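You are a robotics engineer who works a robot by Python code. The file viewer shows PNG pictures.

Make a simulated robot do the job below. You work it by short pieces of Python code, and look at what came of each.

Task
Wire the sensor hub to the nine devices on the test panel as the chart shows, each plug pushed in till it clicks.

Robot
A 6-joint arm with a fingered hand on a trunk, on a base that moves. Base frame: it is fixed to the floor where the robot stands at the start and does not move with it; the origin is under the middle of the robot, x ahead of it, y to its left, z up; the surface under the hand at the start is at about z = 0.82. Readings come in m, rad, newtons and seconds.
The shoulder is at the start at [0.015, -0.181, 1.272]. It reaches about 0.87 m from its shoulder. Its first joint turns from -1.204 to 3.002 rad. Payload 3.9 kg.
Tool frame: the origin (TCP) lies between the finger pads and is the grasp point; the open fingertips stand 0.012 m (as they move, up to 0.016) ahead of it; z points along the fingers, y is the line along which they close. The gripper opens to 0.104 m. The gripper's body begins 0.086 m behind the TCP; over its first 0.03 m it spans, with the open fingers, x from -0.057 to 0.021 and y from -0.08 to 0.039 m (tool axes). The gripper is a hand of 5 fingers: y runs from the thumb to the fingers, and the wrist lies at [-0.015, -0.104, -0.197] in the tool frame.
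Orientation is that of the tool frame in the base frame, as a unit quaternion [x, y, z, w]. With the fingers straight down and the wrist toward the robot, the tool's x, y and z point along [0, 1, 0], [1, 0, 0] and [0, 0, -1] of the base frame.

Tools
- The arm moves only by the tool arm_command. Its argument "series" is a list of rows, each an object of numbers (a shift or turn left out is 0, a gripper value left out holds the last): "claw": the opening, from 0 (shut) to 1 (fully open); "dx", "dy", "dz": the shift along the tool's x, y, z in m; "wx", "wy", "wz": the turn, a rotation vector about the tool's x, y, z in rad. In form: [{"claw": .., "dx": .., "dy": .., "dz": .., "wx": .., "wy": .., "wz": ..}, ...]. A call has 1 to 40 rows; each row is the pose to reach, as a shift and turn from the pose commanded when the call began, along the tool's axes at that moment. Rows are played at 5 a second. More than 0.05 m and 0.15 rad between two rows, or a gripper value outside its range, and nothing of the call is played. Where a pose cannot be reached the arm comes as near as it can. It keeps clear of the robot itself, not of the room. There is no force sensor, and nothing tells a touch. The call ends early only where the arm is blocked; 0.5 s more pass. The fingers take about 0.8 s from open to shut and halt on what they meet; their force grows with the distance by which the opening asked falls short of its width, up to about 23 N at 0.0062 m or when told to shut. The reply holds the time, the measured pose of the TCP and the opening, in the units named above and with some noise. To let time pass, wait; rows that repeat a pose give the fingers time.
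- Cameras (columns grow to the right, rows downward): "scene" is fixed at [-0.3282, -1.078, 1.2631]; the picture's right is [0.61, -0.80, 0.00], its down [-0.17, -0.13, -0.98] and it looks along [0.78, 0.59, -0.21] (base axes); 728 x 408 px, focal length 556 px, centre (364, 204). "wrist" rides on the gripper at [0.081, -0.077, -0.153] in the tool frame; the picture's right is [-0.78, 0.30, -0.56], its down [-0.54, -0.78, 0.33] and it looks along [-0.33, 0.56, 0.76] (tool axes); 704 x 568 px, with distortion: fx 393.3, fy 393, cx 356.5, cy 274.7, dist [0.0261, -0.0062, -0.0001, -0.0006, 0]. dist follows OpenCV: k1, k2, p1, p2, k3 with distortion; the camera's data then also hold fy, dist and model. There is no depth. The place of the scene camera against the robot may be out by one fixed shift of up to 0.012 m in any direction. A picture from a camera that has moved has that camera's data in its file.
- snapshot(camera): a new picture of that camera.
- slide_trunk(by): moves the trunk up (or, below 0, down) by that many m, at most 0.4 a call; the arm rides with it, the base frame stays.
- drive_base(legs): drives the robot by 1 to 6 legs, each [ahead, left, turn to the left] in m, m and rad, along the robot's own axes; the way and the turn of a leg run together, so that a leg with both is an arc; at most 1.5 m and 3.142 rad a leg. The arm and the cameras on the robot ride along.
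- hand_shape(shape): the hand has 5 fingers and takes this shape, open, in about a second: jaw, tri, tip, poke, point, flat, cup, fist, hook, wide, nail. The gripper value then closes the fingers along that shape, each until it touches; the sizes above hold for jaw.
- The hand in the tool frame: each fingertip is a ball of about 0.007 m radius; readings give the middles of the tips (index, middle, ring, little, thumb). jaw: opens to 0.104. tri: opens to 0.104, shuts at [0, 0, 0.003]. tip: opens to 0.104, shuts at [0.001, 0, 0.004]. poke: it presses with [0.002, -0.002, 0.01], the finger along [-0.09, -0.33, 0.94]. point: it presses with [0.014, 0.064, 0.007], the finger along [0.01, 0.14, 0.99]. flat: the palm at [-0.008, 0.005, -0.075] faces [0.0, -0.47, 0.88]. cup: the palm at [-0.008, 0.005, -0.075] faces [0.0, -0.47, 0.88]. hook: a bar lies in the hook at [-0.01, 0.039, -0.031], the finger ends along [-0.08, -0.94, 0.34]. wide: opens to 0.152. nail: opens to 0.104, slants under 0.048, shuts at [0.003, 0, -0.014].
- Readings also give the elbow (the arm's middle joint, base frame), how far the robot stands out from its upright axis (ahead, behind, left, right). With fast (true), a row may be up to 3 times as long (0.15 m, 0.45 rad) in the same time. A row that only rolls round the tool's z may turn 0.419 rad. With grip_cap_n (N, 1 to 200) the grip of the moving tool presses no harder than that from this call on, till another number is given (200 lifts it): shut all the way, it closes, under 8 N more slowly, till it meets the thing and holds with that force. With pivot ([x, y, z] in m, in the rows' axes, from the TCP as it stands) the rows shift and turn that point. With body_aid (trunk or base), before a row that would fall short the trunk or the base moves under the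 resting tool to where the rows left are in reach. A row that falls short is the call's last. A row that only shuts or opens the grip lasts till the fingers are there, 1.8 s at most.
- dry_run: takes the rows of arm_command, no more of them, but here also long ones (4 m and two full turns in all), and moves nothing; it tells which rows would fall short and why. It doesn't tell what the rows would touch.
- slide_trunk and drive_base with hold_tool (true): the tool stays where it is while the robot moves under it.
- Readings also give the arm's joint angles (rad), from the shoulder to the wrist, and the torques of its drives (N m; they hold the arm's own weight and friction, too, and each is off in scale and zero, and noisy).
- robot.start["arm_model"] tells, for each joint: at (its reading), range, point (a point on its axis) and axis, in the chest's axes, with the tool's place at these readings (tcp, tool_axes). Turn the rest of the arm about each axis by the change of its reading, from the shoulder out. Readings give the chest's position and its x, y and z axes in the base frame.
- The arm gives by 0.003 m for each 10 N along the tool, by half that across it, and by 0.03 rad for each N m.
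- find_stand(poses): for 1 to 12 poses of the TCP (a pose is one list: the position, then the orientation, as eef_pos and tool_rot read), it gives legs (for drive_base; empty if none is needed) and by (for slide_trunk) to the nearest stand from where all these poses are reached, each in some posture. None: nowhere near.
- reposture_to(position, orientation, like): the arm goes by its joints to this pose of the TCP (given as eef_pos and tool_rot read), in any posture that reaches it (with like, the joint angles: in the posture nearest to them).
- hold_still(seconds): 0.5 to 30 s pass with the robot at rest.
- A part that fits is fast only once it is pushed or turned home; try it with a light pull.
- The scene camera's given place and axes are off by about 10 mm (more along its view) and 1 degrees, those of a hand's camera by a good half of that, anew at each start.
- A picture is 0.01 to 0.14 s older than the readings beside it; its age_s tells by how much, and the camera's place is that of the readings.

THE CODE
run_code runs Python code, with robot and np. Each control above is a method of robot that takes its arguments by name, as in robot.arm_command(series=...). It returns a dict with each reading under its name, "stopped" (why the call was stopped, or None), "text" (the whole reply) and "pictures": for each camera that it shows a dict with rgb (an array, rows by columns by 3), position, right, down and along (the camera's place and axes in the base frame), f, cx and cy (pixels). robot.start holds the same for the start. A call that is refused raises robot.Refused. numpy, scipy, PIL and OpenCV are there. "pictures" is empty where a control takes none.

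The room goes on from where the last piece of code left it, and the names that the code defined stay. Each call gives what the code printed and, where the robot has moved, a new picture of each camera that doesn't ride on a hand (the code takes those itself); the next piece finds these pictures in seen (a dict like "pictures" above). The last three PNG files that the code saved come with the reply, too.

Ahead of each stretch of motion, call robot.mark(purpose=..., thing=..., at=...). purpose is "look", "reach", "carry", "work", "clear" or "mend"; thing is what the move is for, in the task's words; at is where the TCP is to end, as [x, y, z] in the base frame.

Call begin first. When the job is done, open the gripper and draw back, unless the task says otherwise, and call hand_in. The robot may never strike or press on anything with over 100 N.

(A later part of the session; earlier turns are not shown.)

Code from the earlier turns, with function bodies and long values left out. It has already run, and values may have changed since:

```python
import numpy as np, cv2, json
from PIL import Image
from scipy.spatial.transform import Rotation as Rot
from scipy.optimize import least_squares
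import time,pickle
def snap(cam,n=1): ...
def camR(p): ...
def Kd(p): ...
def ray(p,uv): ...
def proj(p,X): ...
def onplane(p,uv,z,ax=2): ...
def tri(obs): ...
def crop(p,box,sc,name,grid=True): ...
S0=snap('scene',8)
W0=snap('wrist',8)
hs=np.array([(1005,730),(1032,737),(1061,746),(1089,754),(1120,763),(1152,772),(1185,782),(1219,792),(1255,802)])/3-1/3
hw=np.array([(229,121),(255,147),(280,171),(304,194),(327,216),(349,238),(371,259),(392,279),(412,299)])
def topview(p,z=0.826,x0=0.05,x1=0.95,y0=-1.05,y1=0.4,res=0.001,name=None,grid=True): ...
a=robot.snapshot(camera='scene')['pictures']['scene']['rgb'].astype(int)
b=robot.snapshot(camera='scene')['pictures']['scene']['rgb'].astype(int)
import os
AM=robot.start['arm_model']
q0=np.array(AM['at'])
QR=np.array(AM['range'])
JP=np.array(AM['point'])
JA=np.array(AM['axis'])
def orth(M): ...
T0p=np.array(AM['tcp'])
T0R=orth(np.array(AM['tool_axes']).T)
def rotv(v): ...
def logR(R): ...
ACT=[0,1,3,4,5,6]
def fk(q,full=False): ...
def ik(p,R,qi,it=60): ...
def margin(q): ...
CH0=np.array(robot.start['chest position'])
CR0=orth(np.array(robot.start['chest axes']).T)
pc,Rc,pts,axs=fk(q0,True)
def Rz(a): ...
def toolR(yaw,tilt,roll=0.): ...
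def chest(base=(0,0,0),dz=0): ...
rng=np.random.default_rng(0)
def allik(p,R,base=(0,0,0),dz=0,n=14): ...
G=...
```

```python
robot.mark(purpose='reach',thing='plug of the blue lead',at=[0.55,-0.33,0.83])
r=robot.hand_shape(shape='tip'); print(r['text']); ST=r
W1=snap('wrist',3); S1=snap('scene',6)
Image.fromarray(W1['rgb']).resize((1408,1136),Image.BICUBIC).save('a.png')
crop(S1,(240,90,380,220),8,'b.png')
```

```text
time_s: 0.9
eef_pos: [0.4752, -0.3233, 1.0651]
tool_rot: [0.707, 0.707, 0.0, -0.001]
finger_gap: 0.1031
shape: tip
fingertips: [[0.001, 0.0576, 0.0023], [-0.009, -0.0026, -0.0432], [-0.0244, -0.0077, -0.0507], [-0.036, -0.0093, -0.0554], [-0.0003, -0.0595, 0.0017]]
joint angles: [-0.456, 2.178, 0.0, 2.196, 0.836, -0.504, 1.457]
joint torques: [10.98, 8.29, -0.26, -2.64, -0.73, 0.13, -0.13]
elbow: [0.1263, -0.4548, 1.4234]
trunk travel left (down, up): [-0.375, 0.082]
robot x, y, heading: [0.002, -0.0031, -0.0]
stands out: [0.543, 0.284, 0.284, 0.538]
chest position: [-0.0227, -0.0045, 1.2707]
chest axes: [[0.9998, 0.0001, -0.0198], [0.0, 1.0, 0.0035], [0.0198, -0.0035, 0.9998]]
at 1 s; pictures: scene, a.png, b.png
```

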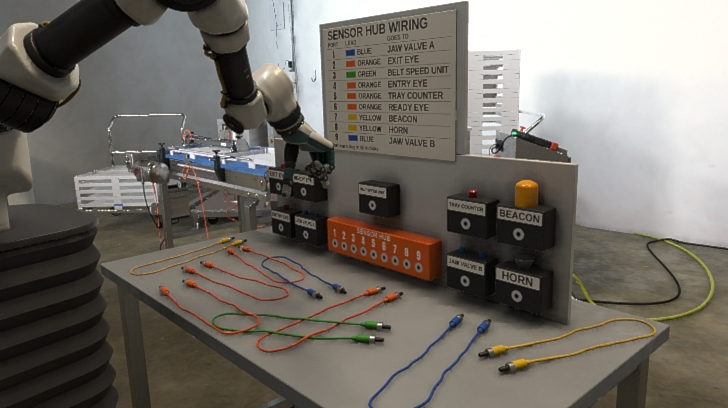

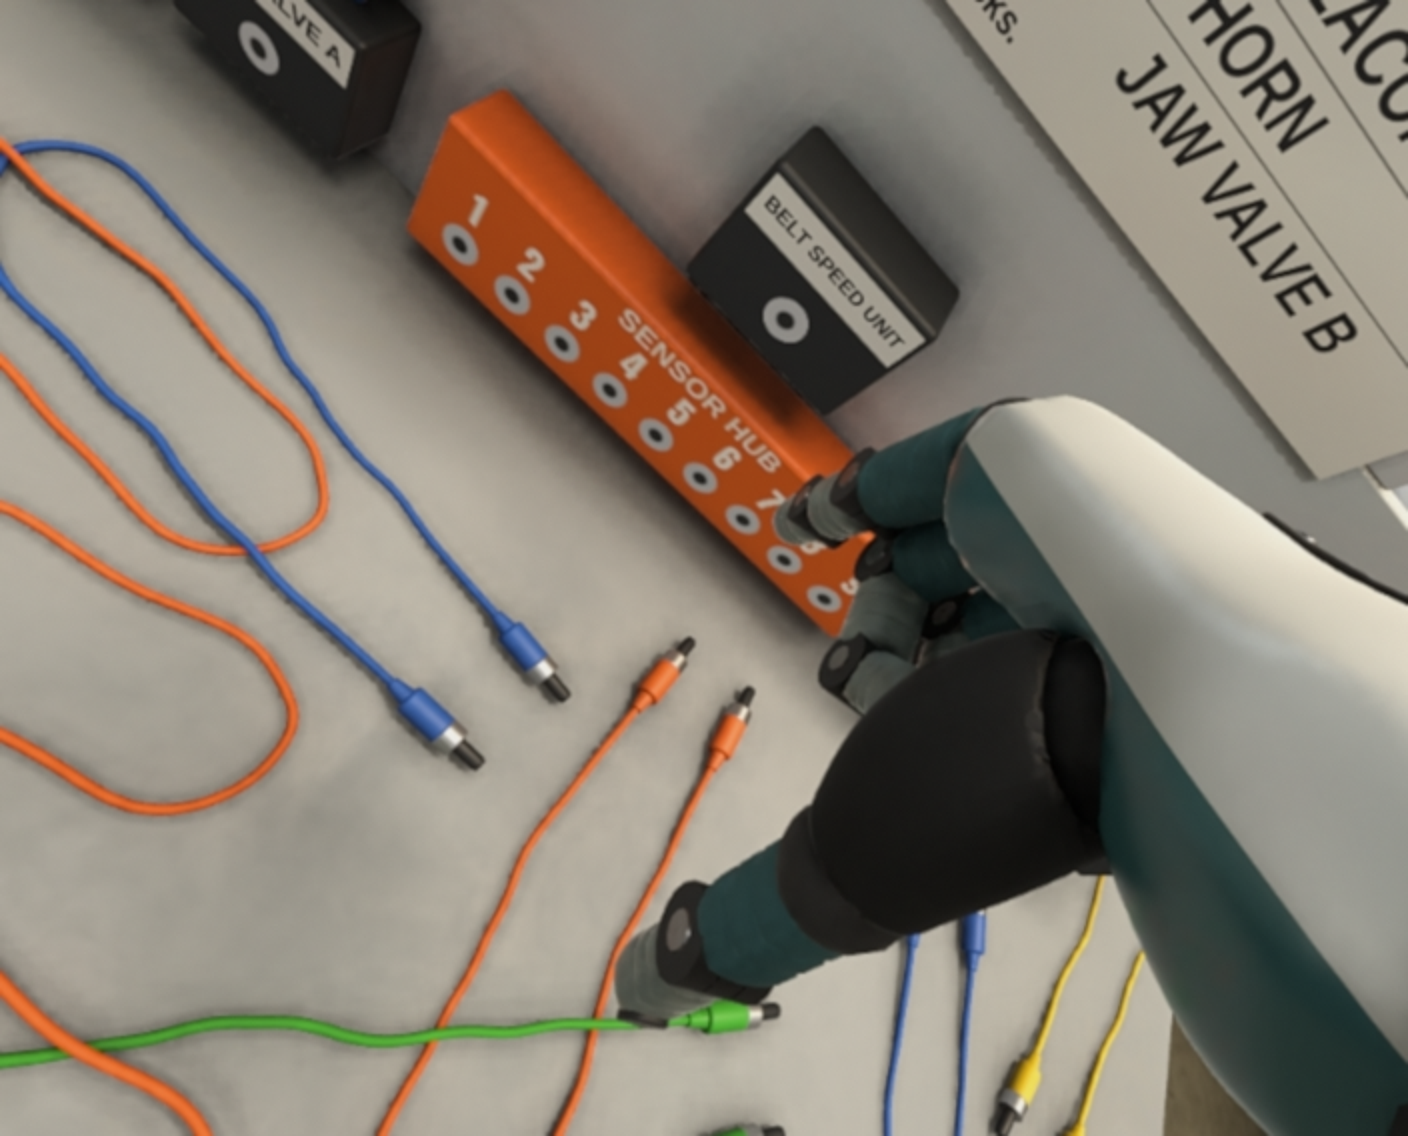

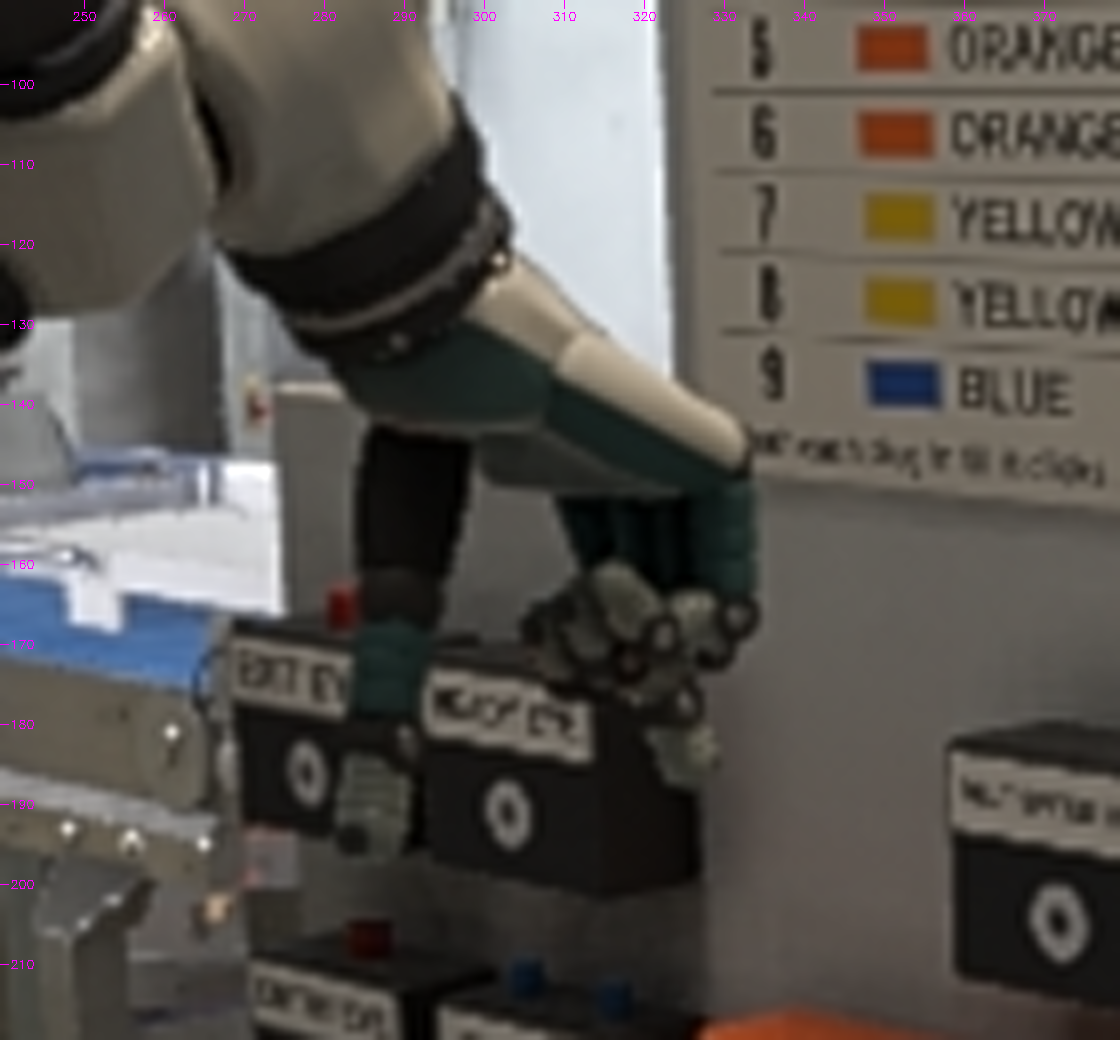

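```python
def skew(k): return np.array([[0,-k[2],k[1]],[k[2],0,-k[0]],[-k[1],k[0],0]])
KS={i:skew(JA[i]) for i in ACT}
def fkb(Q):
    N=len(Q); R=np.tile(np.eye(3),(N,1,1)); t=np.zeros((N,3)); pts=[];axs=[]
    for i in ACT:
        pts.append(R@JP[i]+t); axs.append(R@JA[i]); th=(Q[:,i]-q0[i])[:,None,None]
        Ri=np.eye(3)+np.sin(th)*KS[i]+(1-np.cos(th))*(KS[i]@KS[i])
        t=np.einsum('nij,nj->ni',R,JP[i]-Ri@JP[i])+t; R=R@Ri
    return R@T0p+t,R@T0R,np.stack(pts,1),np.stack(axs,1)
def ikb(P,R,Q,it=30):
    Q=Q.copy(); act=np.arange(len(Q)); E=np.zeros(len(Q)); SV=np.zeros(len(Q))
    for k in range(it):
        pc,Rc,pts,axs=fkb(Q[act])
        e=np.c_[P[act]-pc,0.3*Rot.from_matrix(R[act]@Rc.transpose(0,2,1)).as_rotvec()]
        J=np.concatenate([np.cross(axs,pc[:,None]-pts),0.3*axs],2).transpose(0,2,1)
        E[act]=np.linalg.norm(e,axis=1); go=E[act]>2e-4
        if (~go).any(): SV[act[~go]]=np.linalg.svd(J[~go],compute_uv=False)[:,-1]
        act=act[go];J=J[go];e=e[go]
        if len(act)==0: break
        dq=np.einsum('nji,nj->ni',J,np.linalg.solve(J@J.transpose(0,2,1)+2e-4*np.eye(6),e[...,None])[...,0])
        m=np.abs(dq).max(1,keepdims=True); dq*=np.minimum(1,0.5/m)
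        Qa=Q[act]; Qa[:,ACT]+=dq; Q[act]=np.clip(Qa,QR[:,0],QR[:,1])
    return Q,E,SV
def marginb(Q): return np.minimum(Q-QR[:,0],QR[:,1]-Q)[:,ACT].min(1)
# bellows radius from silhouette
for uv in [(98,222),(103,290),(110,350),(118,400)]:
    v=ray(S0,uv); o=S0['position']; t=-(o[:2]@v[:2])/(v[:2]@v[:2]); print(uv,o+t*v,np.linalg.norm((o+t*v)[:2]))
for uv in [(101,264),(324,407),(669,326),(270,229)]: print(onplane(S0,uv,0.822))
PY=np.radians(-10); Nn=np.array([np.cos(PY),np.sin(PY),0]); Tt=np.array([-np.sin(PY),np.cos(PY),0])
ss=np.arange(-0.8,0.81,0.1); hh=np.radians(np.arange(-90,91,15)); zz=np.array([0.05,-0.05,-0.15,-0.25])
STs=np.array([(s*Tt[0],s*Tt[1],h,z,s) for s in ss for h in hh for z in zz])
def tochest(STs,p,R):
    B=Rot.from_euler('z',STs[:,2:3]).as_matrix(); c=B@(CH0-np.array([0.002,-0.0031,0]))+np.c_[STs[:,:2],STs[:,3]]; C=B@CR0
    return np.einsum('nji,nj->ni',C,np.array(p)-c),C.transpose(0,2,1)@R
SEEDS={'up':[[-0.45,2.18,0,2.0,0.8,-0.5,1.4],[-0.6,2.2,0,1.5,0.8,-0.5,2.7],[-0.6,2.2,0,1.5,0.8,-0.5,-0.5],[-0.6,2.2,0,1.5,0.8,-0.5,-2.5]],
       'up+':[[-0.6,2.2,0,1.5,-1.0,1.0,0.],[-0.6,2.2,0,1.5,-1.0,1.0,2.],[-0.6,2.2,0,1.5,-1.0,1.0,-2.]],
       'dn':[[0.6,0.5,0,1.2,-0.3,-1.2,1.8],[0.6,0.5,0,1.2,-0.3,-1.2,0],[0.6,0.5,0,1.2,-0.3,-1.2,-1.8]]}
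def feas(p,R,br,ST_=None):
    ST_=STs if ST_ is None else ST_
    P,RR=tochest(ST_,p,R); best=np.full(len(ST_),-1.); bq=np.zeros((len(ST_),7))
    for sd in SEEDS[br]:
        Q,E,SV=ikb(P,RR,np.tile(np.array(sd,float),(len(ST_),1)),22)
        m=np.minimum(marginb(Q),SV*8); m[E>3e-4]=-1
        if br=='dn': m[(Q[:,1]>1.5)|(Q[:,5]>0)]=-1
        elif br=='up': m[(Q[:,1]<1.6)|(Q[:,5]>0)]=-1
        else: m[(Q[:,1]<1.6)|(Q[:,5]<0)]=-1
        u=m>best; best[u]=m[u]; bq[u]=Q[u]
    return best,bq
t0=time.time()
FE={}
for k,(xy,yaw) in G.items():
    ins=not(len(k)<3 and k[0]!='p')
    for br in SEEDS:
        FE[k,br]=feas([*xy,0.87 if ins else 0.83],toolR(yaw,35,-25 if ins else 0),br)
        m,Q=FE[k,br]; i=m.argmax()
        print(k,br,(m>0.15).sum(),'best',round(m[i],2),'s,h,z',STs[i,4].round(1),np.degrees(STs[i,2]).round(),STs[i,3],Q[i,ACT].round(2))
print(time.time()-t0, toolR(0,35,-25))
```

```text
(98, 222) [ 0.1681 -0.0839  1.0162] 0.18783437185097676
(103, 290) [ 0.1653 -0.0819  0.8838] 0.1844379504861374
(110, 350) [ 0.1664 -0.0827  0.7605] 0.18578781473394065
(118, 400) [ 0.1705 -0.0857  0.6523] 0.19082167975953782
[0.3371 0.2614 0.822 ]
[ 0.1972 -0.6081  0.822 ]
[ 0.7904 -0.9454  0.822 ]
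[0.8382 0.1792 0.822 ]
YL up 8 best 0.37 s,h,z 0.8 0.0 -0.25 [-0.58  1.95  1.62  0.77 -0.76  2.63]
YL up+ 14 best 0.44 s,h,z 0.8 0.0 -0.25 [-0.63  2.13  1.25 -1.79  0.57 -0.99]
YL dn 86 best 0.89 s,h,z 0.7 0.0 -0.05 [ 0.28  0.49  1.36 -0.2  -1.09  1.83]
Oa up 6 best 0.29 s,h,z -0.1 60.0 -0.25 [-0.31  1.64  2.15  0.53 -1.21  2.54]
Oa up+ 10 best 0.46 s,h,z -0.4 90.0 -0.25 [-0.66  2.1   1.13 -1.78  0.77 -0.84]
Oa dn 130 best 0.91 s,h,z -0.3 75.0 -0.05 [ 0.34  0.51  1.25 -0.22 -1.08  1.88]
Ob up 4 best 0.17 s,h,z 0.2 0.0 -0.15 [-0.91  2.4   2.08 -0.81 -0.51 -2.66]
Ob up+ 7 best 0.42 s,h,z 0.6 -15.0 -0.25 [-0.74  1.98  1.28  0.16  0.83  2.19]
Ob dn 117 best 0.85 s,h,z -0.5 90.0 -0.05 [ 0.34  0.48  1.26 -0.28 -1.16  1.96]
Oc up 1 best 0.16 s,h,z -0.5 90.0 -0.25 [-0.57  2.36  2.31  0.94 -1.27 -2.84]
Oc up+ 6 best 0.49 s,h,z 0.5 -30.0 -0.25 [-0.65  2.01  1.55  0.08  0.71  2.19]
Oc dn 84 best 0.83 s,h,z 0.4 -30.0 0.05 [ 0.1   0.48  1.55  1.2  -1.14 -0.2 ]
BL up 3 best 0.27 s,h,z -0.2 60.0 -0.15 [-0.78  1.95  1.38  2.43 -1.66 -1.96]
BL up+ 2 best 0.22 s,h,z -0.2 60.0 -0.15 [-0.87  1.82  1.06 -0.85  1.78  0.88]
BL dn 6 best 0.32 s,h,z -0.1 75.0 0.05 [-0.66  1.16  1.03  1.8  -1.65 -2.14]
Od up 9 best 0.4 s,h,z -0.4 60.0 -0.15 [-0.71  1.95  2.03  1.23 -1.59 -2.53]
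Od up+ 15 best 0.44 s,h,z 0.1 15.0 -0.15 [-0.7   1.99  1.45 -2.17  0.91 -0.33]
Od dn 80 best 0.79 s,h,z 0.1 0.0 -0.05 [ 0.44  0.39  1.18 -0.38 -1.15  1.95]
G up 7 best 0.41 s,h,z -0.2 30.0 -0.15 [-0.74  2.14  2.06  1.77 -1.5  -2.14]
G up+ 18 best 0.34 s,h,z -0.2 30.0 -0.15 [-0.81  2.12  1.64 -1.38  1.53  0.61]
G dn 16 best 0.36 s,h,z 0.2 -15.0 -0.25 [ 1.17  0.38  0.54 -0.71 -1.65  2.31]
BR up 6 best 0.38 s,h,z -0.0 0.0 -0.25 [-0.77  2.07  1.35  0.94 -0.45  2.54]
BR up+ 11 best 0.45 s,h,z -0.2 15.0 -0.15 [-0.7   2.04  1.55 -2.28  0.79 -0.35]
BR dn 99 best 0.84 s,h,z -0.1 0.0 -0.05 [ 0.42  0.54  1.13 -0.09 -0.92  1.67]
YR up 0 best -1.0 s,h,z -0.8 -90.0 0.05 [0. 0. 0. 0. 0. 0.]
YR up+ 5 best 0.46 s,h,z -0.8 45.0 -0.25 [-0.69  1.94  1.29 -0.01  1.09  2.06]
YR dn 22 best 0.53 s,h,z -0.8 45.0 -0.05 [ 0.35  0.85  1.21  1.63 -1.47 -0.51]
ENTRY up 3 best 0.37 s,h,z 0.8 15.0 -0.25 [-0.74  1.84  1.14  0.59 -0.91  2.63]
ENTRY up+ 11 best 0.42 s,h,z 0.7 15.0 -0.25 [-0.73  2.15  1.12 -2.19  0.99 -0.66]
ENTRY dn 77 best 0.72 s,h,z 0.5 15.0 -0.05 [ 0.49  0.37  0.99 -0.9  -1.28  2.14]
p1 up 3 best 0.32 s,h,z 0.5 15.0 -0.25 [-0.72  1.88  1.27  0.6  -1.04  2.68]
p1 up+ 12 best 0.38 s,h,z 0.5 15.0 -0.25 [-0.78  2.09  0.95 -2.16  0.86 -0.76]
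p1 dn 78 best 0.73 s,h,z 0.4 0.0 -0.25 [ 0.9   0.39  0.97 -0.78 -1.19  1.64]
p9 up 3 best 0.33 s,h,z 0.2 15.0 -0.25 [-0.67  1.86  1.34  0.57 -1.1   2.67]
p9 up+ 11 best 0.43 s,h,z 0.2 15.0 -0.25 [-0.72  2.09  1.03 -2.21  0.92 -0.73]
p9 dn 78 best 0.77 s,h,z 0.1 0.0 -0.25 [ 0.87  0.37  1.03 -0.79 -1.23  1.63]
HORN up 2 best 0.34 s,h,z -0.0 15.0 -0.25 [-0.73  1.87  1.22  0.6  -0.99  2.66]
HORN up+ 11 best 0.42 s,h,z -0.3 30.0 -0.25 [-0.57  2.15  1.49 -2.17  1.48 -0.44]
HORN dn 77 best 0.71 s,h,z -0.3 15.0 -0.05 [ 0.53  0.32  0.95 -0.96 -1.3   2.15]
28.772934913635254 [[ 0.8192  0.      0.5736]
 [ 0.2424 -0.9063 -0.3462]
 [ 0.5198  0.4226 -0.7424]]
at 1 s; pictures: none, as the robot has not moved
```

```python
from scipy.ndimage import map_coordinates, gaussian_filter
UP=np.array([0,0,1.])
def projf(p,P):
    P=np.asarray(P,float); Xc=(P-p['position'])@camR(p); K,d=Kd(p)
    a=Xc[...,0]/Xc[...,2]; b=Xc[...,1]/Xc[...,2]; r2=a*a+b*b; k=1+d[0]*r2+d[1]*r2*r2
    return np.stack([K[0,0]*(a*k+2*d[2]*a*b+d[3]*(r2+2*a*a))+K[0,2], K[1,1]*(b*k+d[2]*(r2+2*b*b)+2*d[3]*a*b)+K[1,2]],-1)
def hitplane(p,uv,P0,n):
    v=ray(p,uv); o=p['position']; t=((P0-o)@n)/(v@n); return o+v*np.asarray(t)[...,None]
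def ringfit(p,uv,n=None,P0=None,ro=0.011,ri=0.0045,freeR=False,mask=None):
    """fit grey ring (blue channel) near pixel uv; returns centre pixel"""
    n=Nn if n is None else n; t=np.cross(UP,n); C=hitplane(p,uv,P0,n)
    e=projf(p,C+ro*1.35*(np.cos(np.arange(16)*np.pi/8)[:,None]*t+np.sin(np.arange(16)*np.pi/8)[:,None]*UP))
    x0,y0=np.floor(e.min(0)-2).astype(int); x1,y1=np.ceil(e.max(0)+3).astype(int)
    H,W=p['rgb'].shape[:2]
    if x0<0 or y0<0 or x1>W or y1>H: return None
    ssn=4; gx,gy=np.meshgrid(x0+(np.arange((x1-x0)*ssn)+.5)/ssn-.5,y0+(np.arange((y1-y0)*ssn)+.5)/ssn-.5)
    X=hitplane(p,np.c_[gx.ravel(),gy.ravel()],P0,n)-C; A=(X@t).reshape(gx.shape); B=(X@UP).reshape(gx.shape)
    I=p['rgb'][y0:y1,x0:x1,2].astype(float); ds=lambda M:M.reshape(y1-y0,ssn,x1-x0,ssn).mean((1,3))
    w=ds(np.hypot(A,B))<ro*1.3
    if mask is not None: w&=mask[y0:y1,x0:x1]
    if w.sum()<20: return None
    def f(x,ret=False):
        r=np.hypot(A-x[0]*1e-3,B-x[1]*1e-3); Ro,Ri=(x[3]*1e-3,x[4]*1e-3) if freeR else (ro,ri)
        o=np.clip((Ro-r)/4e-4+.5,0,1); i=np.clip((Ri-r)/4e-4+.5,0,1); sg=max(abs(x[2]),.2)*ssn
        o=ds(gaussian_filter(o,sg)); i=ds(gaussian_filter(i,sg))
        M=np.c_[np.ones(w.sum()),(o-i)[w],i[w]]; c=np.linalg.lstsq(M,I[w],rcond=None)[0]
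        if ret: return c,np.std(M@c-I[w])
        return M@c-I[w]
    so=least_squares(f,[0,0,.7]+([ro*1e3,ri*1e3] if freeR else []),diff_step=None,x_scale=1,max_nfev=25,jac=lambda x:np.stack([(f(x+d)-f(x-d))/.06 for d in np.eye(len(x))*.03],1))
    c,sd=f(so.x,True)
    return dict(uv=projf(p,C+so.x[0]*1e-3*t+so.x[1]*1e-3*UP),x=so.x,c=c,rel=sd/max(abs(c[1]),1))
P00=np.array([0.694,-0.33,0.873])
names=['p%d'%i for i in range(1,10)]+['ENTRY','A','B','HORN','EXIT','READY','BELT','TRAY','BEACON']
su={('p%d'%(i+1)):hs[i] for i in range(9)}
su.update(ENTRY=(280.3,227),A=(305.2,234.2),B=(464.5,280.5),HORN=(516,295.3),EXIT=(277.7,186),READY=(303,191),BELT=(371.8,204.7),TRAY=(465,223),BEACON=(518,233.5))
wu={('p%d'%(i+1)):hw[i] for i in range(9)}; wu.update(A=(129,24),BELT=(392.5,159.5))
OBS=[]
for nm,uv in su.items():
    o=ringfit(S1,np.array(uv,float),P0=P00,freeR=True); OBS.append(('scene',None,nm,o['uv'])); X=hitplane(S1,o['uv'],P00,Nn)-P00; print('S',nm,o['uv'].round(2),o['x'].round(2),round(o['rel'],2),round(X@Tt,4),round(X[2],4))
for nm,uv in wu.items():
    o=ringfit(W1,np.array(uv,float),P0=P00,freeR=True); OBS.append(('wrist',W1,nm,o['uv'])); X=hitplane(W1,o['uv'],P00,Nn)-P00; print('W',nm,o['uv'].round(2),o['x'].round(2),round(o['rel'],2),round(X@Tt,4),round(X[2],4))
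crop(W1,(210,95,330,215),8,'a.png')
```

```text
S p1 [334.59 242.78] [ 0.28  0.53  0.4  11.1   3.99] 0.05 0.1451 -0.0049
S p2 [343.69 245.49] [-0.09 -0.39  0.47 10.98  4.37] 0.04 0.1094 -0.0044
S p3 [353.12 248.2 ] [ 0.8   0.17  0.45 11.35  4.2 ] 0.04 0.0737 -0.0037
S p4 [362.94 251.  ] [-0.98  0.22  0.48 11.38  4.06] 0.04 0.0379 -0.0029
S p5 [373.12 254.02] [-0.42  0.05  0.47 11.33  4.  ] 0.04 0.0021 -0.0024
S p6 [383.68 257.07] [-0.05 -0.16  0.47 11.17  3.91] 0.04 -0.0335 -0.0017
S p7 [394.67 260.24] [ 0.    0.23  0.51 11.31  3.86] 0.05 -0.0692 -0.001
S p8 [406.22 263.66] [-0.67  0.17  0.5  11.16  4.1 ] 0.05 -0.1051 -0.0005
S p9 [418.16 267.12] [-0.47 -0.16  0.58 11.11  4.07] 0.05 -0.1408 0.0001
S ENTRY [280.45 227.05] [-0.77  0.01  0.21 11.    4.47] 0.05 0.3885 -0.0092
S A [305.3  234.26] [-0.45 -0.09  0.26 11.37  4.65] 0.07 0.2697 -0.0071
S B [464.49 280.57] [ 0.01 -0.16  0.43 11.31  4.42] 0.04 -0.2663 0.0024
S HORN [516.14 295.61] [-0.34 -0.51  0.46 11.32  4.33] 0.04 -0.3859 0.0045
S EXIT [277.93 186.14] [-1.11 -0.26  0.45 11.14  4.51] 0.05 0.3945 0.1096
S READY [303.08 191.22] [-0.34 -0.56  0.36 11.48  4.6 ] 0.06 0.2753 0.1115
S BELT [371.88 204.79] [-0.28 -0.17  0.37 11.41  4.54] 0.06 0.0069 0.1166
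S TRAY [465.08 223.25] [-0.22 -0.48  0.44 11.37  4.35] 0.05 -0.2622 0.1215
S BEACON [518.03 233.75] [-0.08 -0.45  0.45 11.39  4.22] 0.05 -0.3821 0.1237
W p1 [229.6 121.9] [-0.93 -0.38  0.94 11.04  4.27] 0.04 0.1406 0.0058
W p2 [255.58 147.19] [-0.61  0.42  0.92 11.16  4.28] 0.04 0.1052 0.0052
W p3 [280.5  171.46] [-0.71  0.01  0.94 11.15  4.26] 0.04 0.0696 0.0046
W p4 [304.41 194.71] [-0.85 -0.4   0.94 11.13  4.28] 0.04 0.034 0.004
W p5 [327.4 217.1] [-1.24 -0.9   0.92 11.23  4.27] 0.03 -0.0018 0.0033
W p6 [349.55 238.62] [-0.99 -0.13  0.93 11.17  4.22] 0.03 -0.0376 0.0027
W p7 [370.9  259.45] [-0.41 -0.71  0.92 11.28  4.24] 0.03 -0.0736 0.002
W p8 [391.58 279.52] [-0.36 -1.21  0.85 11.21  4.28] 0.06 -0.1098 0.0014
W p9 [411.58 299.01] [ 0.22 -0.55  0.87 11.23  4.29] 0.04 -0.1461 0.0007
W A [128.95  23.8 ] [ 0.07  0.17  0.72 11.    4.35] 0.05 0.2636 0.0081
W BELT [392.28 159.76] [-0.04 -0.37  0.67 11.24  4.38] 0.03 -0.0022 0.1221
at 1 s; pictures: a.png
```

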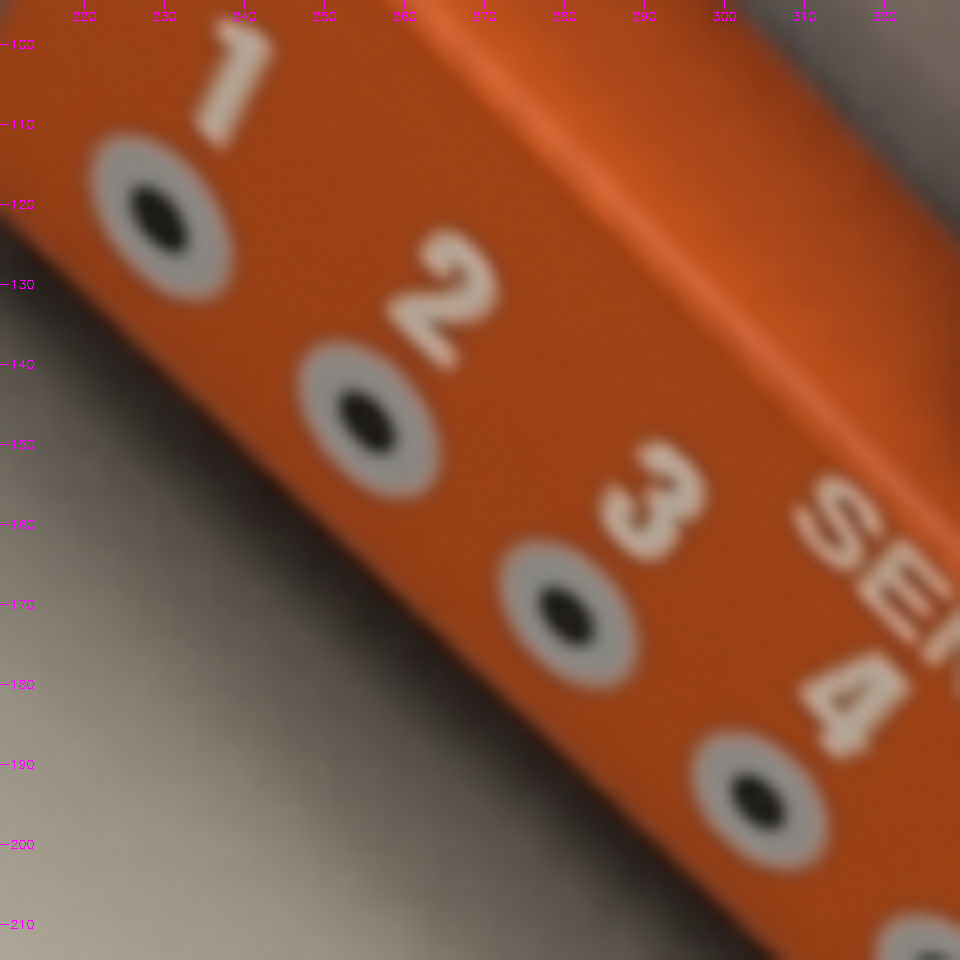

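```python
CAL={'wrist':np.zeros(6),'scene':np.zeros(6),'fw':0.,'fs':0.}
def corr(p,c=None,df=None):
    isw='dist' in p and p['f']<500
    if c is None: c=CAL['wrist' if isw else 'scene']
    if df is None: df=CAL['fw' if isw else 'fs']
    raw=p.get('_raw',p); R=camR(raw); q=dict(raw); q['_raw']=raw
    q['position']=raw['position']+R@c[:3]; R2=R@rotv(c[3:]); q['right'],q['down'],q['along']=R2.T
    q['f']=raw['f']*(1+df); q['fy']=raw.get('fy',raw['f'])*(1+df)
    return q
def sockets(x):
    cx,cy,cz,yaw,sp,d1,d2,dz,dd,dzl=x[:10]
    n=np.array([np.cos(yaw),np.sin(yaw),0]); t=np.cross(UP,n); c=np.array([cx,cy,cz]); o={}
    for i in range(9): o['p%d'%(i+1)]=c+t*sp*(4-i)
    for nm,a,b in [('ENTRY',d2,0),('A',d1,0),('B',-d1,0),('HORN',-d2,0),('EXIT',d2,1),('READY',d1,1),('BELT',0,1),('TRAY',-d1,1),('BEACON',-d2,1)]:
        o[nm]=c+t*a+UP*(dz*b+dzl)+n*dd
    return o,n,t
XP=np.r_[0.694,-0.33,0.873,np.radians(-10),0.036,0.268,0.388,0.12,0,0,np.zeros(14)]
def BA(verbose=True,sw=0.3):
    global XP,SOC,Nn,Tt,PY,COV
    views={}
    for cam,p,nm,uv in OBS: views.setdefault(id(p) if p is not None else 0,[p if p is not None else S1,[],[]]); v=views[id(p) if p is not None else 0]; v[1].append(nm); v[2].append(uv)
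    V=list(views.values()); nw=sum(v[0] is not S1 for v in V)
    def f(x,det=False):
        so,n,t=sockets(x); r=[];k=0;dd=[]
        for p,nms,uvs in V:
            if p is S1: q=corr(p,x[16:22],x[23]); s=0.12
            else:
                e=x[24+6*k:30+6*k];k+=1; q=corr(p,x[10:16]+e,x[22]); s=sw; r.append(e/np.r_[[3e-4]*3,[8e-4]*3])
            d=projf(q,np.array([so[m] for m in nms]))-np.array(uvs); r.append(d.ravel()/s); dd.append(d)
        if det: return dd
        r+= [x[10:13]/0.004,x[13:16]/0.008,x[16:19]/0.012,x[19:22]/0.015,x[22:24]/0.002,[x[8]/0.003,x[9]/0.003,(x[4]-0.036)/0.0005]]
        return np.concatenate(r)
    x0=np.r_[XP[:24],np.zeros(6*nw)]
    so=least_squares(f,x0,x_scale=1e-3,loss='soft_l1',f_scale=2); XP=so.x[:24].copy()
    COV=np.linalg.inv(so.jac.T@so.jac); sd=np.sqrt(np.diag(COV))
    SOC,Nn,Tt=sockets(XP); PY=XP[3]; CAL.update(wrist=XP[10:16].copy(),scene=XP[16:22].copy(),fw=XP[22],fs=XP[23])
    if verbose:
        print('panel',XP[:10],'yaw',np.degrees(PY)); print('sd',sd[:10]); print('wrist',XP[10:16],'sd',sd[10:16]); print('scene',XP[16:22],XP[22:24])
        print('rms',[round(float(np.sqrt((d**2).mean())),2) for d in f(so.x,True)]); print('view err mm/mrad',(so.x[24:].reshape(-1,6)*1e3).round(1)[-6:])
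BA()
for nm,a,b in [('blue tip',np.array([965,892])/3-1/3,(239,382)),('or',np.array([1156,864])/3-1/3,(345,319)),('gr',np.array([1172,983])/3-1/3,(389,506))]:
    print(nm,tri([(corr(S0),a),(corr(W0),b)]))
topview(corr(S1),z=0.828,name='a.png');topview(corr(W1),z=0.828,name='b.png')
```

```text
panel [ 0.6931 -0.3322  0.8742 -0.1874  0.0359  0.2689  0.3886  0.1195  0.0001 -0.    ] yaw -10.735160473338363
sd [0.0053 0.0045 0.0051 0.0063 0.0003 0.0024 0.0035 0.0011 0.0003 0.0002]
wrist [-0.0004 -0.0001 -0.     -0.0035 -0.0008 -0.0029] sd [0.0039 0.0039 0.0038 0.0048 0.0047 0.0051]
scene [ 0.0031 -0.001  -0.002   0.0015  0.0023  0.0288] [0.0001 0.0001]
rms [0.02, 0.03]
view err mm/mrad [[-0. -0. -0. -0. -0. -0.]]
blue tip (array([ 0.4972, -0.3373,  0.8318]), [np.float64(0.00041919656814828915), np.float64(0.0004191965681484323)])
or (array([ 0.6169, -0.4182,  0.8313]), [np.float64(8.825201776017223e-05), np.float64(8.825201776024067e-05)])
gr (array([ 0.4534, -0.5433,  0.8319]), [np.float64(0.0003057556041251162), np.float64(0.00030575560412520733)])
at 1 s; pictures: a.png, b.png
```

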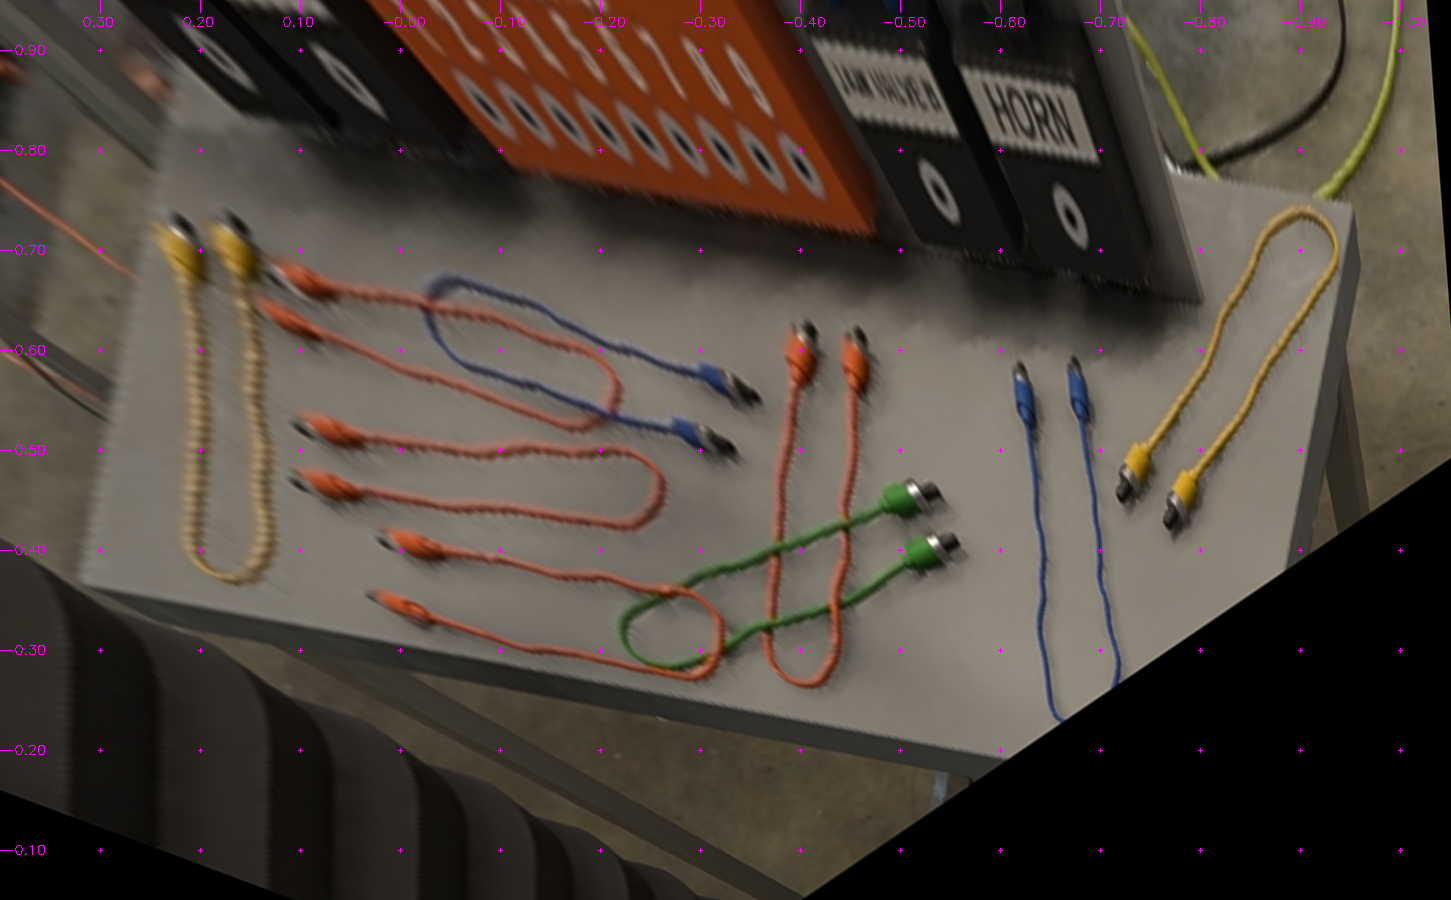

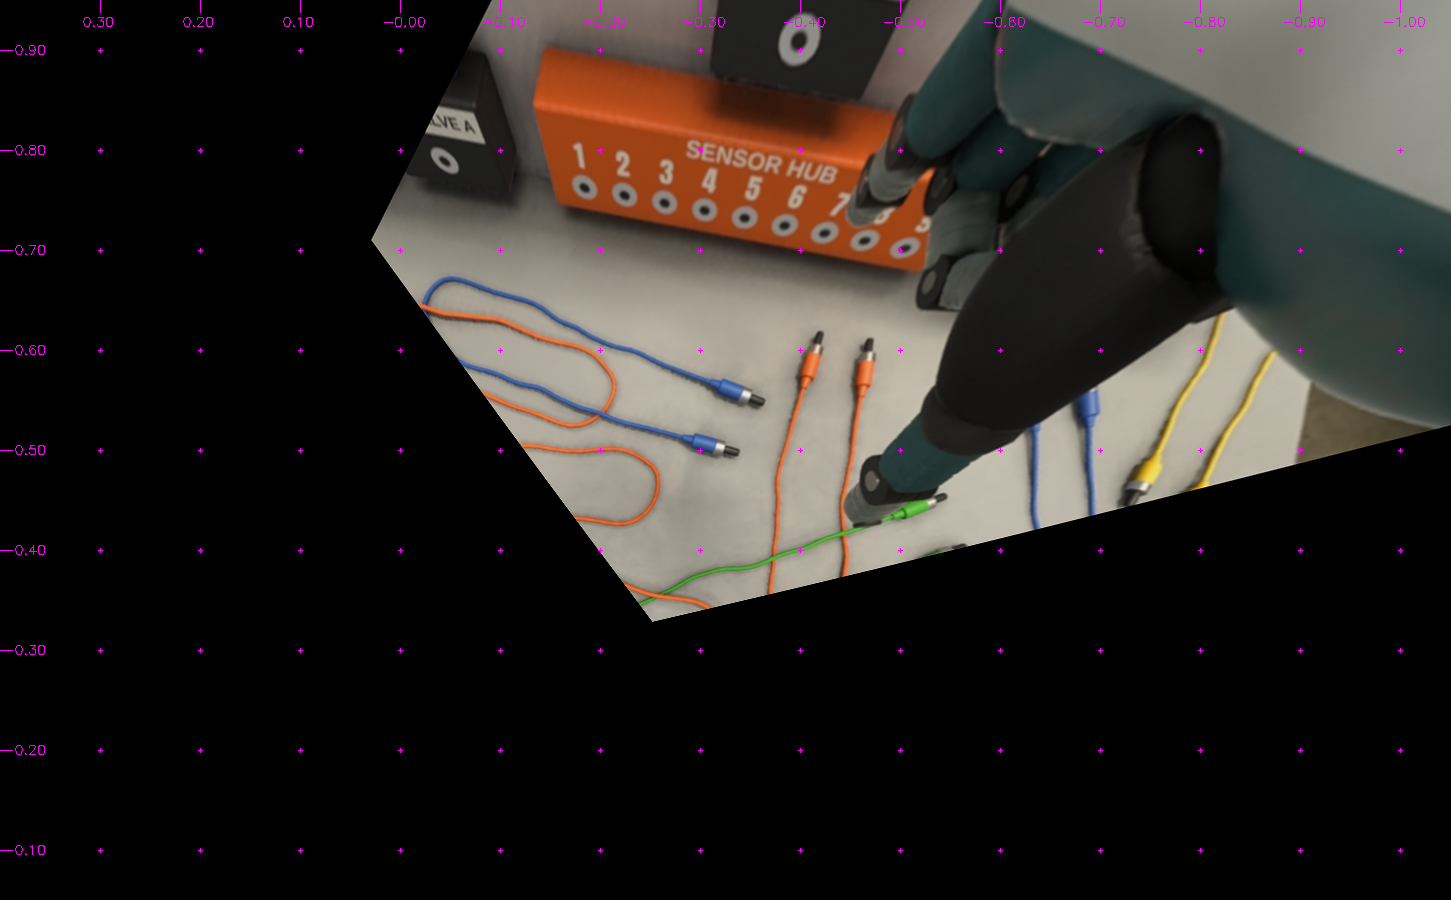

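```python
def mkST(ss,hh,zz,dd):
    return np.array([(s*Tt[0]+d*Nn[0],s*Tt[1]+d*Nn[1],np.radians(h),z,s,d) for s in ss for h in hh for z in zz for d in dd])
def show(ST_,targets,top=8,br='dn'):
    ms=[];qs=[]
    for p,R in targets:
        m,Q=feas(p,R,br,ST_); ms.append(m); qs.append(Q)
    ms=np.array(ms); w=ms.min(0)
    for i in np.argsort(-w)[:top]: print('s %.2f d %.2f h %.0f z %.2f'%(ST_[i,4],ST_[i,5],np.degrees(ST_[i,2]),ST_[i,3]),ms[:,i].round(2))
    return ms,np.array(qs)
py=np.degrees(PY)
def insT(nm,roll,tilt=35): return (SOC[nm]-Nn*0.02,toolR(py,tilt,roll))
tg=[([0.555,-0.625,0.832],toolR(8,35)),([0.56,-0.678,0.832],toolR(8,35)),insT('B',0),insT('B',20),insT('p9',-20),insT('p9',0),insT('p9',20)]
ms,qs=show(mkST([0],[0],[0.05,0,-0.05,-0.1,-0.15,-0.2,-0.25],[0]),tg)
print(); ms,qs=show(mkST(np.arange(-0.3,0.31,0.05),[-30,-20,-10,0,10,20],[0.05,0,-0.05,-0.1,-0.15,-0.2],[0,0.05]),tg)
print(); 
for nm,tgs in {'B p1':[(SOC['p1']-Nn*0.02,toolR(py+180,-45,r)) for r in (0,)],'B BL':[([0.56,-0.33,0.832],toolR(70,-45)),([0.505,-0.305,0.832],toolR(75,-45))],'B G':[([0.445,-0.52,0.832],toolR(110,-45))],'A G':[([0.445,-0.52,0.832],toolR(-70,35))],'A YR':[([0.48,-0.735,0.832],toolR(155,35))]}.items():
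    print(nm); show(mkST(np.arange(-0.8,0.81,0.1),np.arange(-60,91,15),[0.05,-0.05,-0.15,-0.25],[0.05]),tgs,top=6)
```

```text
s 0.00 d 0.00 h 0 z -0.15 [0.74 0.59 0.66 0.52 0.57 0.62 0.51]
s 0.00 d 0.00 h 0 z -0.10 [0.75 0.53 0.6  0.48 0.57 0.63 0.63]
s 0.00 d 0.00 h 0 z -0.20 [0.7  0.59 0.68 0.53 0.58 0.53 0.42]
s 0.00 d 0.00 h 0 z -0.05 [0.7  0.38 0.48 0.36 0.56 0.62 0.72]
s 0.00 d 0.00 h 0 z -0.25 [0.65 0.58 0.62 0.52 0.58 0.46 0.34]
s 0.00 d 0.00 h 0 z 0.00 [ 0.56 -1.    0.24 -1.    0.36  0.55  0.61]
s 0.00 d 0.00 h 0 z 0.05 [ 0.17 -1.   -1.   -1.   -1.    0.3   0.4 ]

s -0.05 d 0.05 h 10 z 0.00 [0.73 0.61 0.82 0.73 0.65 0.67 0.64]
s -0.15 d 0.00 h 20 z 0.00 [0.68 0.66 0.71 0.7  0.65 0.61 0.6 ]
s -0.05 d 0.00 h 10 z -0.05 [0.71 0.59 0.72 0.64 0.66 0.67 0.61]
s -0.10 d 0.00 h 10 z -0.05 [0.82 0.72 0.75 0.7  0.57 0.64 0.57]
s -0.00 d 0.05 h 0 z -0.05 [0.8  0.63 0.79 0.7  0.57 0.64 0.61]
s -0.20 d 0.00 h 20 z 0.00 [0.75 0.74 0.66 0.68 0.57 0.6  0.58]
s -0.10 d 0.00 h 10 z 0.00 [0.87 0.7  0.7  0.7  0.56 0.63 0.71]
s -0.05 d 0.05 h 10 z 0.05 [0.73 0.55 0.74 0.72 0.63 0.71 0.79]

B p1
s -0.40 d 0.05 h 60 z -0.05 [0.97]
s -0.40 d 0.05 h 60 z -0.15 [0.8]
s -0.30 d 0.05 h 45 z -0.05 [0.79]
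s -0.50 d 0.05 h 75 z -0.05 [0.79]
s -0.50 d 0.05 h 60 z -0.15 [0.79]
s -0.00 d 0.05 h 15 z -0.05 [0.79]
B BL
s 0.20 d 0.05 h 15 z 0.05 [0.85 0.84]
s 0.30 d 0.05 h 0 z -0.05 [0.85 0.81]
s 0.20 d 0.05 h 0 z -0.05 [0.76 0.75]
s 0.10 d 0.05 h 15 z 0.05 [0.77 0.74]
s 0.40 d 0.05 h -15 z -0.15 [0.71 0.89]
s 0.20 d 0.05 h 0 z 0.05 [0.7  0.71]
B G
s 0.20 d 0.05 h -30 z -0.15 [0.86]
s 0.10 d 0.05 h -15 z -0.05 [0.84]
s 0.20 d 0.05 h -30 z -0.25 [0.75]
s -0.10 d 0.05 h 0 z 0.05 [0.69]
s -0.00 d 0.05 h -15 z -0.05 [0.69]
s 0.10 d 0.05 h -30 z -0.15 [0.69]
A G
s 0.20 d 0.05 h 0 z -0.05 [0.37]
s 0.20 d 0.05 h -15 z -0.15 [0.36]
s 0.30 d 0.05 h 0 z -0.25 [0.35]
s 0.10 d 0.05 h -15 z -0.05 [0.34]
s -0.40 d 0.05 h 75 z 0.05 [0.33]
s 0.10 d 0.05 h -30 z -0.15 [0.32]
A YR
s -0.80 d 0.05 h 45 z -0.05 [0.64]
s -0.80 d 0.05 h 45 z -0.15 [0.55]
s -0.70 d 0.05 h 45 z 0.05 [0.51]
s -0.80 d 0.05 h 60 z 0.05 [0.5]
s -0.80 d 0.05 h 45 z 0.05 [0.5]
s -0.60 d 0.05 h 30 z -0.15 [0.48]
at 1 s; pictures: none, as the robot has not moved
```

```python
ST=r
def upd(r):
    global ST
    if 'eef_pos' in r: ST=r
    return r
def pose(r=None):
    r=ST if r is None else r
    return np.array(r['eef_pos']),Rot.from_quat(r['tool_rot']).as_matrix()
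def chestnow(): return np.array(ST['chest position']),orth(np.array(ST['chest axes']).T)
def iknow(p,R,qi=None,dz=0):
    c,C=chestnow(); c=c+UP*dz
    return ik(C.T@(np.array(p)-c),C.T@R,np.array(ST['joint angles']) if qi is None else qi)
def links(q,c=None,C=None):
    if c is None: c,C=chestnow()
    p,R,pts,axs=fk(q,True); p=C@p+c; R=C@R
    return p,R,pts@C.T+c
def pcoord(X): 
    d=np.asarray(X)-SOC['p5']; return np.stack([d@Nn,d@Tt,d[...,2]],-1)
for tp in [(0.44,-0.62,1.07),(0.40,-0.60,1.08)]:
    qg,e=iknow(tp,toolR(8,35),np.array([0.6,0.7,0,1.2,0,-1.0,1.5])); print(qg,e)
    for u in np.linspace(0,1,11):
        q=np.array(ST['joint angles'])*(1-u)+qg*u; p,R,pts=links(q)
        print(round(u,1),p.round(2),'panel n',pcoord(p)[0].round(2),'elbow',pts[2].round(2),'wrist',pts[4].round(2))
```

```text
[-0.0773  1.2928  0.      1.9289  0.6894 -1.2177  1.9933] 0.1452633702145902
0.0 [ 0.48 -0.32  1.07] panel n -0.22 elbow [ 0.13 -0.45  1.43] wrist [ 0.37 -0.33  1.26]
0.1 [ 0.49 -0.35  1.08] panel n -0.2 elbow [ 0.11 -0.47  1.41] wrist [ 0.37 -0.35  1.27]
0.2 [ 0.49 -0.37  1.08] panel n -0.19 elbow [ 0.1  -0.48  1.39] wrist [ 0.37 -0.37  1.27]
0.3 [ 0.5  -0.4   1.09] panel n -0.18 elbow [ 0.08 -0.49  1.36] wrist [ 0.37 -0.39  1.27]
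0.4 [ 0.5  -0.42  1.09] panel n -0.17 elbow [ 0.07 -0.5   1.34] wrist [ 0.36 -0.41  1.26]
0.5 [ 0.5  -0.45  1.09] panel n -0.17 elbow [ 0.06 -0.51  1.31] wrist [ 0.36 -0.42  1.26]
0.6 [ 0.49 -0.47  1.08] panel n -0.17 elbow [ 0.05 -0.51  1.29] wrist [ 0.36 -0.44  1.25]
0.7 [ 0.49 -0.49  1.07] panel n -0.17 elbow [ 0.04 -0.51  1.26] wrist [ 0.35 -0.45  1.24]
0.8 [ 0.49 -0.5   1.06] panel n -0.17 elbow [ 0.04 -0.51  1.23] wrist [ 0.35 -0.46  1.23]
0.9 [ 0.48 -0.51  1.04] panel n -0.17 elbow [ 0.04 -0.51  1.21] wrist [ 0.35 -0.47  1.22]
1.0 [ 0.48 -0.52  1.03] panel n -0.18 elbow [ 0.04 -0.5   1.18] wrist [ 0.35 -0.47  1.21]
[-0.0888  1.2752  0.      2.1522  0.7499 -1.4427  2.0885] 0.20864254390924053
0.0 [ 0.48 -0.32  1.07] panel n -0.22 elbow [ 0.13 -0.45  1.43] wrist [ 0.37 -0.33  1.26]
0.1 [ 0.48 -0.34  1.07] panel n -0.21 elbow [ 0.11 -0.47  1.41] wrist [ 0.37 -0.35  1.26]
0.2 [ 0.48 -0.36  1.07] panel n -0.2 elbow [ 0.1  -0.48  1.39] wrist [ 0.36 -0.36  1.26]
0.3 [ 0.48 -0.38  1.07] panel n -0.2 elbow [ 0.08 -0.49  1.36] wrist [ 0.36 -0.37  1.26]
0.4 [ 0.47 -0.4   1.07] panel n -0.2 elbow [ 0.07 -0.5   1.34] wrist [ 0.35 -0.38  1.26]
0.5 [ 0.47 -0.41  1.07] panel n -0.2 elbow [ 0.06 -0.51  1.31] wrist [ 0.35 -0.39  1.25]
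0.6 [ 0.47 -0.43  1.06] panel n -0.21 elbow [ 0.05 -0.51  1.28] wrist [ 0.34 -0.4   1.25]
0.7 [ 0.46 -0.43  1.05] panel n -0.21 elbow [ 0.04 -0.51  1.26] wrist [ 0.34 -0.4   1.24]
0.8 [ 0.45 -0.44  1.04] panel n -0.22 elbow [ 0.04 -0.51  1.23] wrist [ 0.34 -0.41  1.23]
0.9 [ 0.45 -0.44  1.03] panel n -0.22 elbow [ 0.04 -0.51  1.2 ] wrist [ 0.34 -0.41  1.22]
1.0 [ 0.44 -0.44  1.02] panel n -0.23 elbow [ 0.04 -0.5   1.17] wrist [ 0.33 -0.41  1.21]
at 1 s; pictures: none, as the robot has not moved
```

```python
from scipy.spatial.transform import Slerp
ZT=0.824
def boxes():
    zt=ZT-SOC['p5'][2]; B=[('hub',(0,0.05),(-0.18,0.18),(-0.025,0.055)),('panel',(0.05,0.065),(-0.47,0.47),(zt,0.27)),('chart',(0.04,0.065),(-0.25,0.25),(0.25,0.68)),('table',(-0.47,0.2),(-0.62,0.62),(zt-0.04,zt))]
    for nm in names[9:]:
        c=pcoord(SOC[nm]); B.append((nm,(0,0.05),(c[1]-0.05,c[1]+0.05),(c[2]-0.025,c[2]+(0.105 if nm=='BEACON' else 0.07))))
    return B
def clear(X,rad):
    P=pcoord(X); best=(9,None,None)
    for nm,a,b,c in boxes():
        lo=np.array([a[0],b[0],c[0]]);hi=np.array([a[1],b[1],c[1]])
        d=np.linalg.norm(np.maximum(np.maximum(lo-P,P-hi),0),axis=1)-rad; i=d.argmin()
        if d[i]<best[0]: best=(round(float(d[i]),3),nm,int(i))
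    return best
# hand spheres in tool frame (not the two pinching tips)
HS=np.array([[0.081,-0.077,-0.153,0.028],[0.0,-0.045,-0.06,0.016],[0.006,0.035,-0.06,0.016],[-0.044,0.02,-0.04,0.01],[-0.028,0.02,-0.028,0.009],[-0.045,0.01,-0.08,0.016],[-0.015,-0.03,-0.11,0.04],[-0.015,-0.07,-0.153,0.045],[-0.015,-0.104,-0.197,0.055]])
def armsph(q,c=None,C=None):
    p,R,pts=links(q,c,C); X=[p+HS[:,:3]@R.T]; rad=[HS[:,3]]
    _,_,_,axs=fk(q,True); C_=chestnow()[1] if C is None else C
    w5=pts[4]-(C_@axs[4])*0.0616
    X.append(np.array([w5,(w5+pts[3])/2,pts[3],pts[2]])); rad.append([0.055,0.045,0.055,0.065])
    return np.concatenate(X),np.concatenate(rad)
def check(poses,qi=None,c=None,C=None,verbose=True):
    if c is None: c,C=chestnow()
    q=np.array(ST['joint angles']) if qi is None else qi; mm=9;cl=(9,);me=0;mj=0;sv=9
    for k,(p,R) in enumerate(poses):
        qn,e=ik(C.T@(p-c),C.T@R,q); 
        if k: mj=max(mj,np.abs(qn-q).max())
        q=qn; me=max(me,e); mm=min(mm,margin(q)); x=clear(*armsph(q,c,C))
        pc,Rc,pts,axs=fk(q,True); sv=min(sv,np.linalg.svd(np.r_[np.cross(axs,pc-pts).T,0.3*axs.T],compute_uv=False)[-1])
        if x[0]<cl[0]: cl=x+(k,)
    out=dict(err=round(float(me),4),margin=round(float(mm),2),sv=round(float(sv),3),jump=round(float(mj),2),clear=cl,q=q.round(2))
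    if verbose: print(out)
    return out
Rg=toolR(8,35); pg=np.array([0.553,-0.625,0.832])
qd=np.array([0.6,0.7,0,1.2,0,-1.0,1.5])
for dz in (-0.12,-0.08):
  for off in [(-0.057,-0.008,0.082),(-0.02,0,0.1),(-0.02,0.03,0.12),(0,0,0)]:
    c,C=chestnow(); print(dz,off,end=' '); check([(pg+off,Rg)],qd,c+UP*dz,C)
```

```text
-0.12 (-0.057, -0.008, 0.082) {'err': 0.0, 'margin': 0.9, 'sv': 0.042, 'jump': 0.0, 'clear': (0.088, 'table', 3, 0), 'q': array([ 0.08,  1.15,  0.  ,  1.61,  0.48, -1.09,  1.83])}
-0.12 (-0.02, 0, 0.1) {'err': 0.0, 'margin': 0.78, 'sv': 0.073, 'jump': 0.0, 'clear': (0.103, 'BEACON', 2, 0), 'q': array([ 0.39,  0.92,  0.  ,  1.49,  0.34, -1.23,  1.58])}
-0.12 (-0.02, 0.03, 0.12) {'err': 0.0, 'margin': 0.67, 'sv': 0.071, 'jump': 0.0, 'clear': (0.101, 'table', 12, 0), 'q': array([ 0.4 ,  0.91,  0.  ,  1.6 ,  0.32, -1.34,  1.62])}
-0.12 (0, 0, 0) {'err': 0.0, 'margin': 1.01, 'sv': 0.096, 'jump': 0.0, 'clear': (0.006, 'table', 3, 0), 'q': array([ 0.41,  0.73,  0.  ,  1.24,  0.18, -1.  ,  1.54])}
-0.08 (-0.057, -0.008, 0.082) {'err': 0.0001, 'margin': 0.96, 'sv': 0.06, 'jump': 0.0, 'clear': (0.088, 'table', 3, 0), 'q': array([ 0.08,  1.04,  0.  ,  1.55,  0.39, -1.04,  1.79])}
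-0.08 (-0.02, 0, 0.1) {'err': 0.0, 'margin': 0.86, 'sv': 0.082, 'jump': 0.0, 'clear': (0.103, 'BEACON', 2, 0), 'q': array([ 0.34,  0.88,  0.  ,  1.45,  0.3 , -1.15,  1.6 ])}
-0.08 (-0.02, 0.03, 0.12) {'err': 0.0, 'margin': 0.75, 'sv': 0.079, 'jump': 0.0, 'clear': (0.109, 'BEACON', 2, 0), 'q': array([ 0.33,  0.87,  0.  ,  1.57,  0.28, -1.25,  1.64])}
-0.08 (0, 0, 0) {'err': 0.0, 'margin': 1.09, 'sv': 0.095, 'jump': 0.0, 'clear': (0.006, 'table', 3, 0), 'q': array([ 0.41,  0.68,  0.  ,  1.14,  0.13, -0.89,  1.54])}
at 1 s; pictures: none, as the robot has not moved
```

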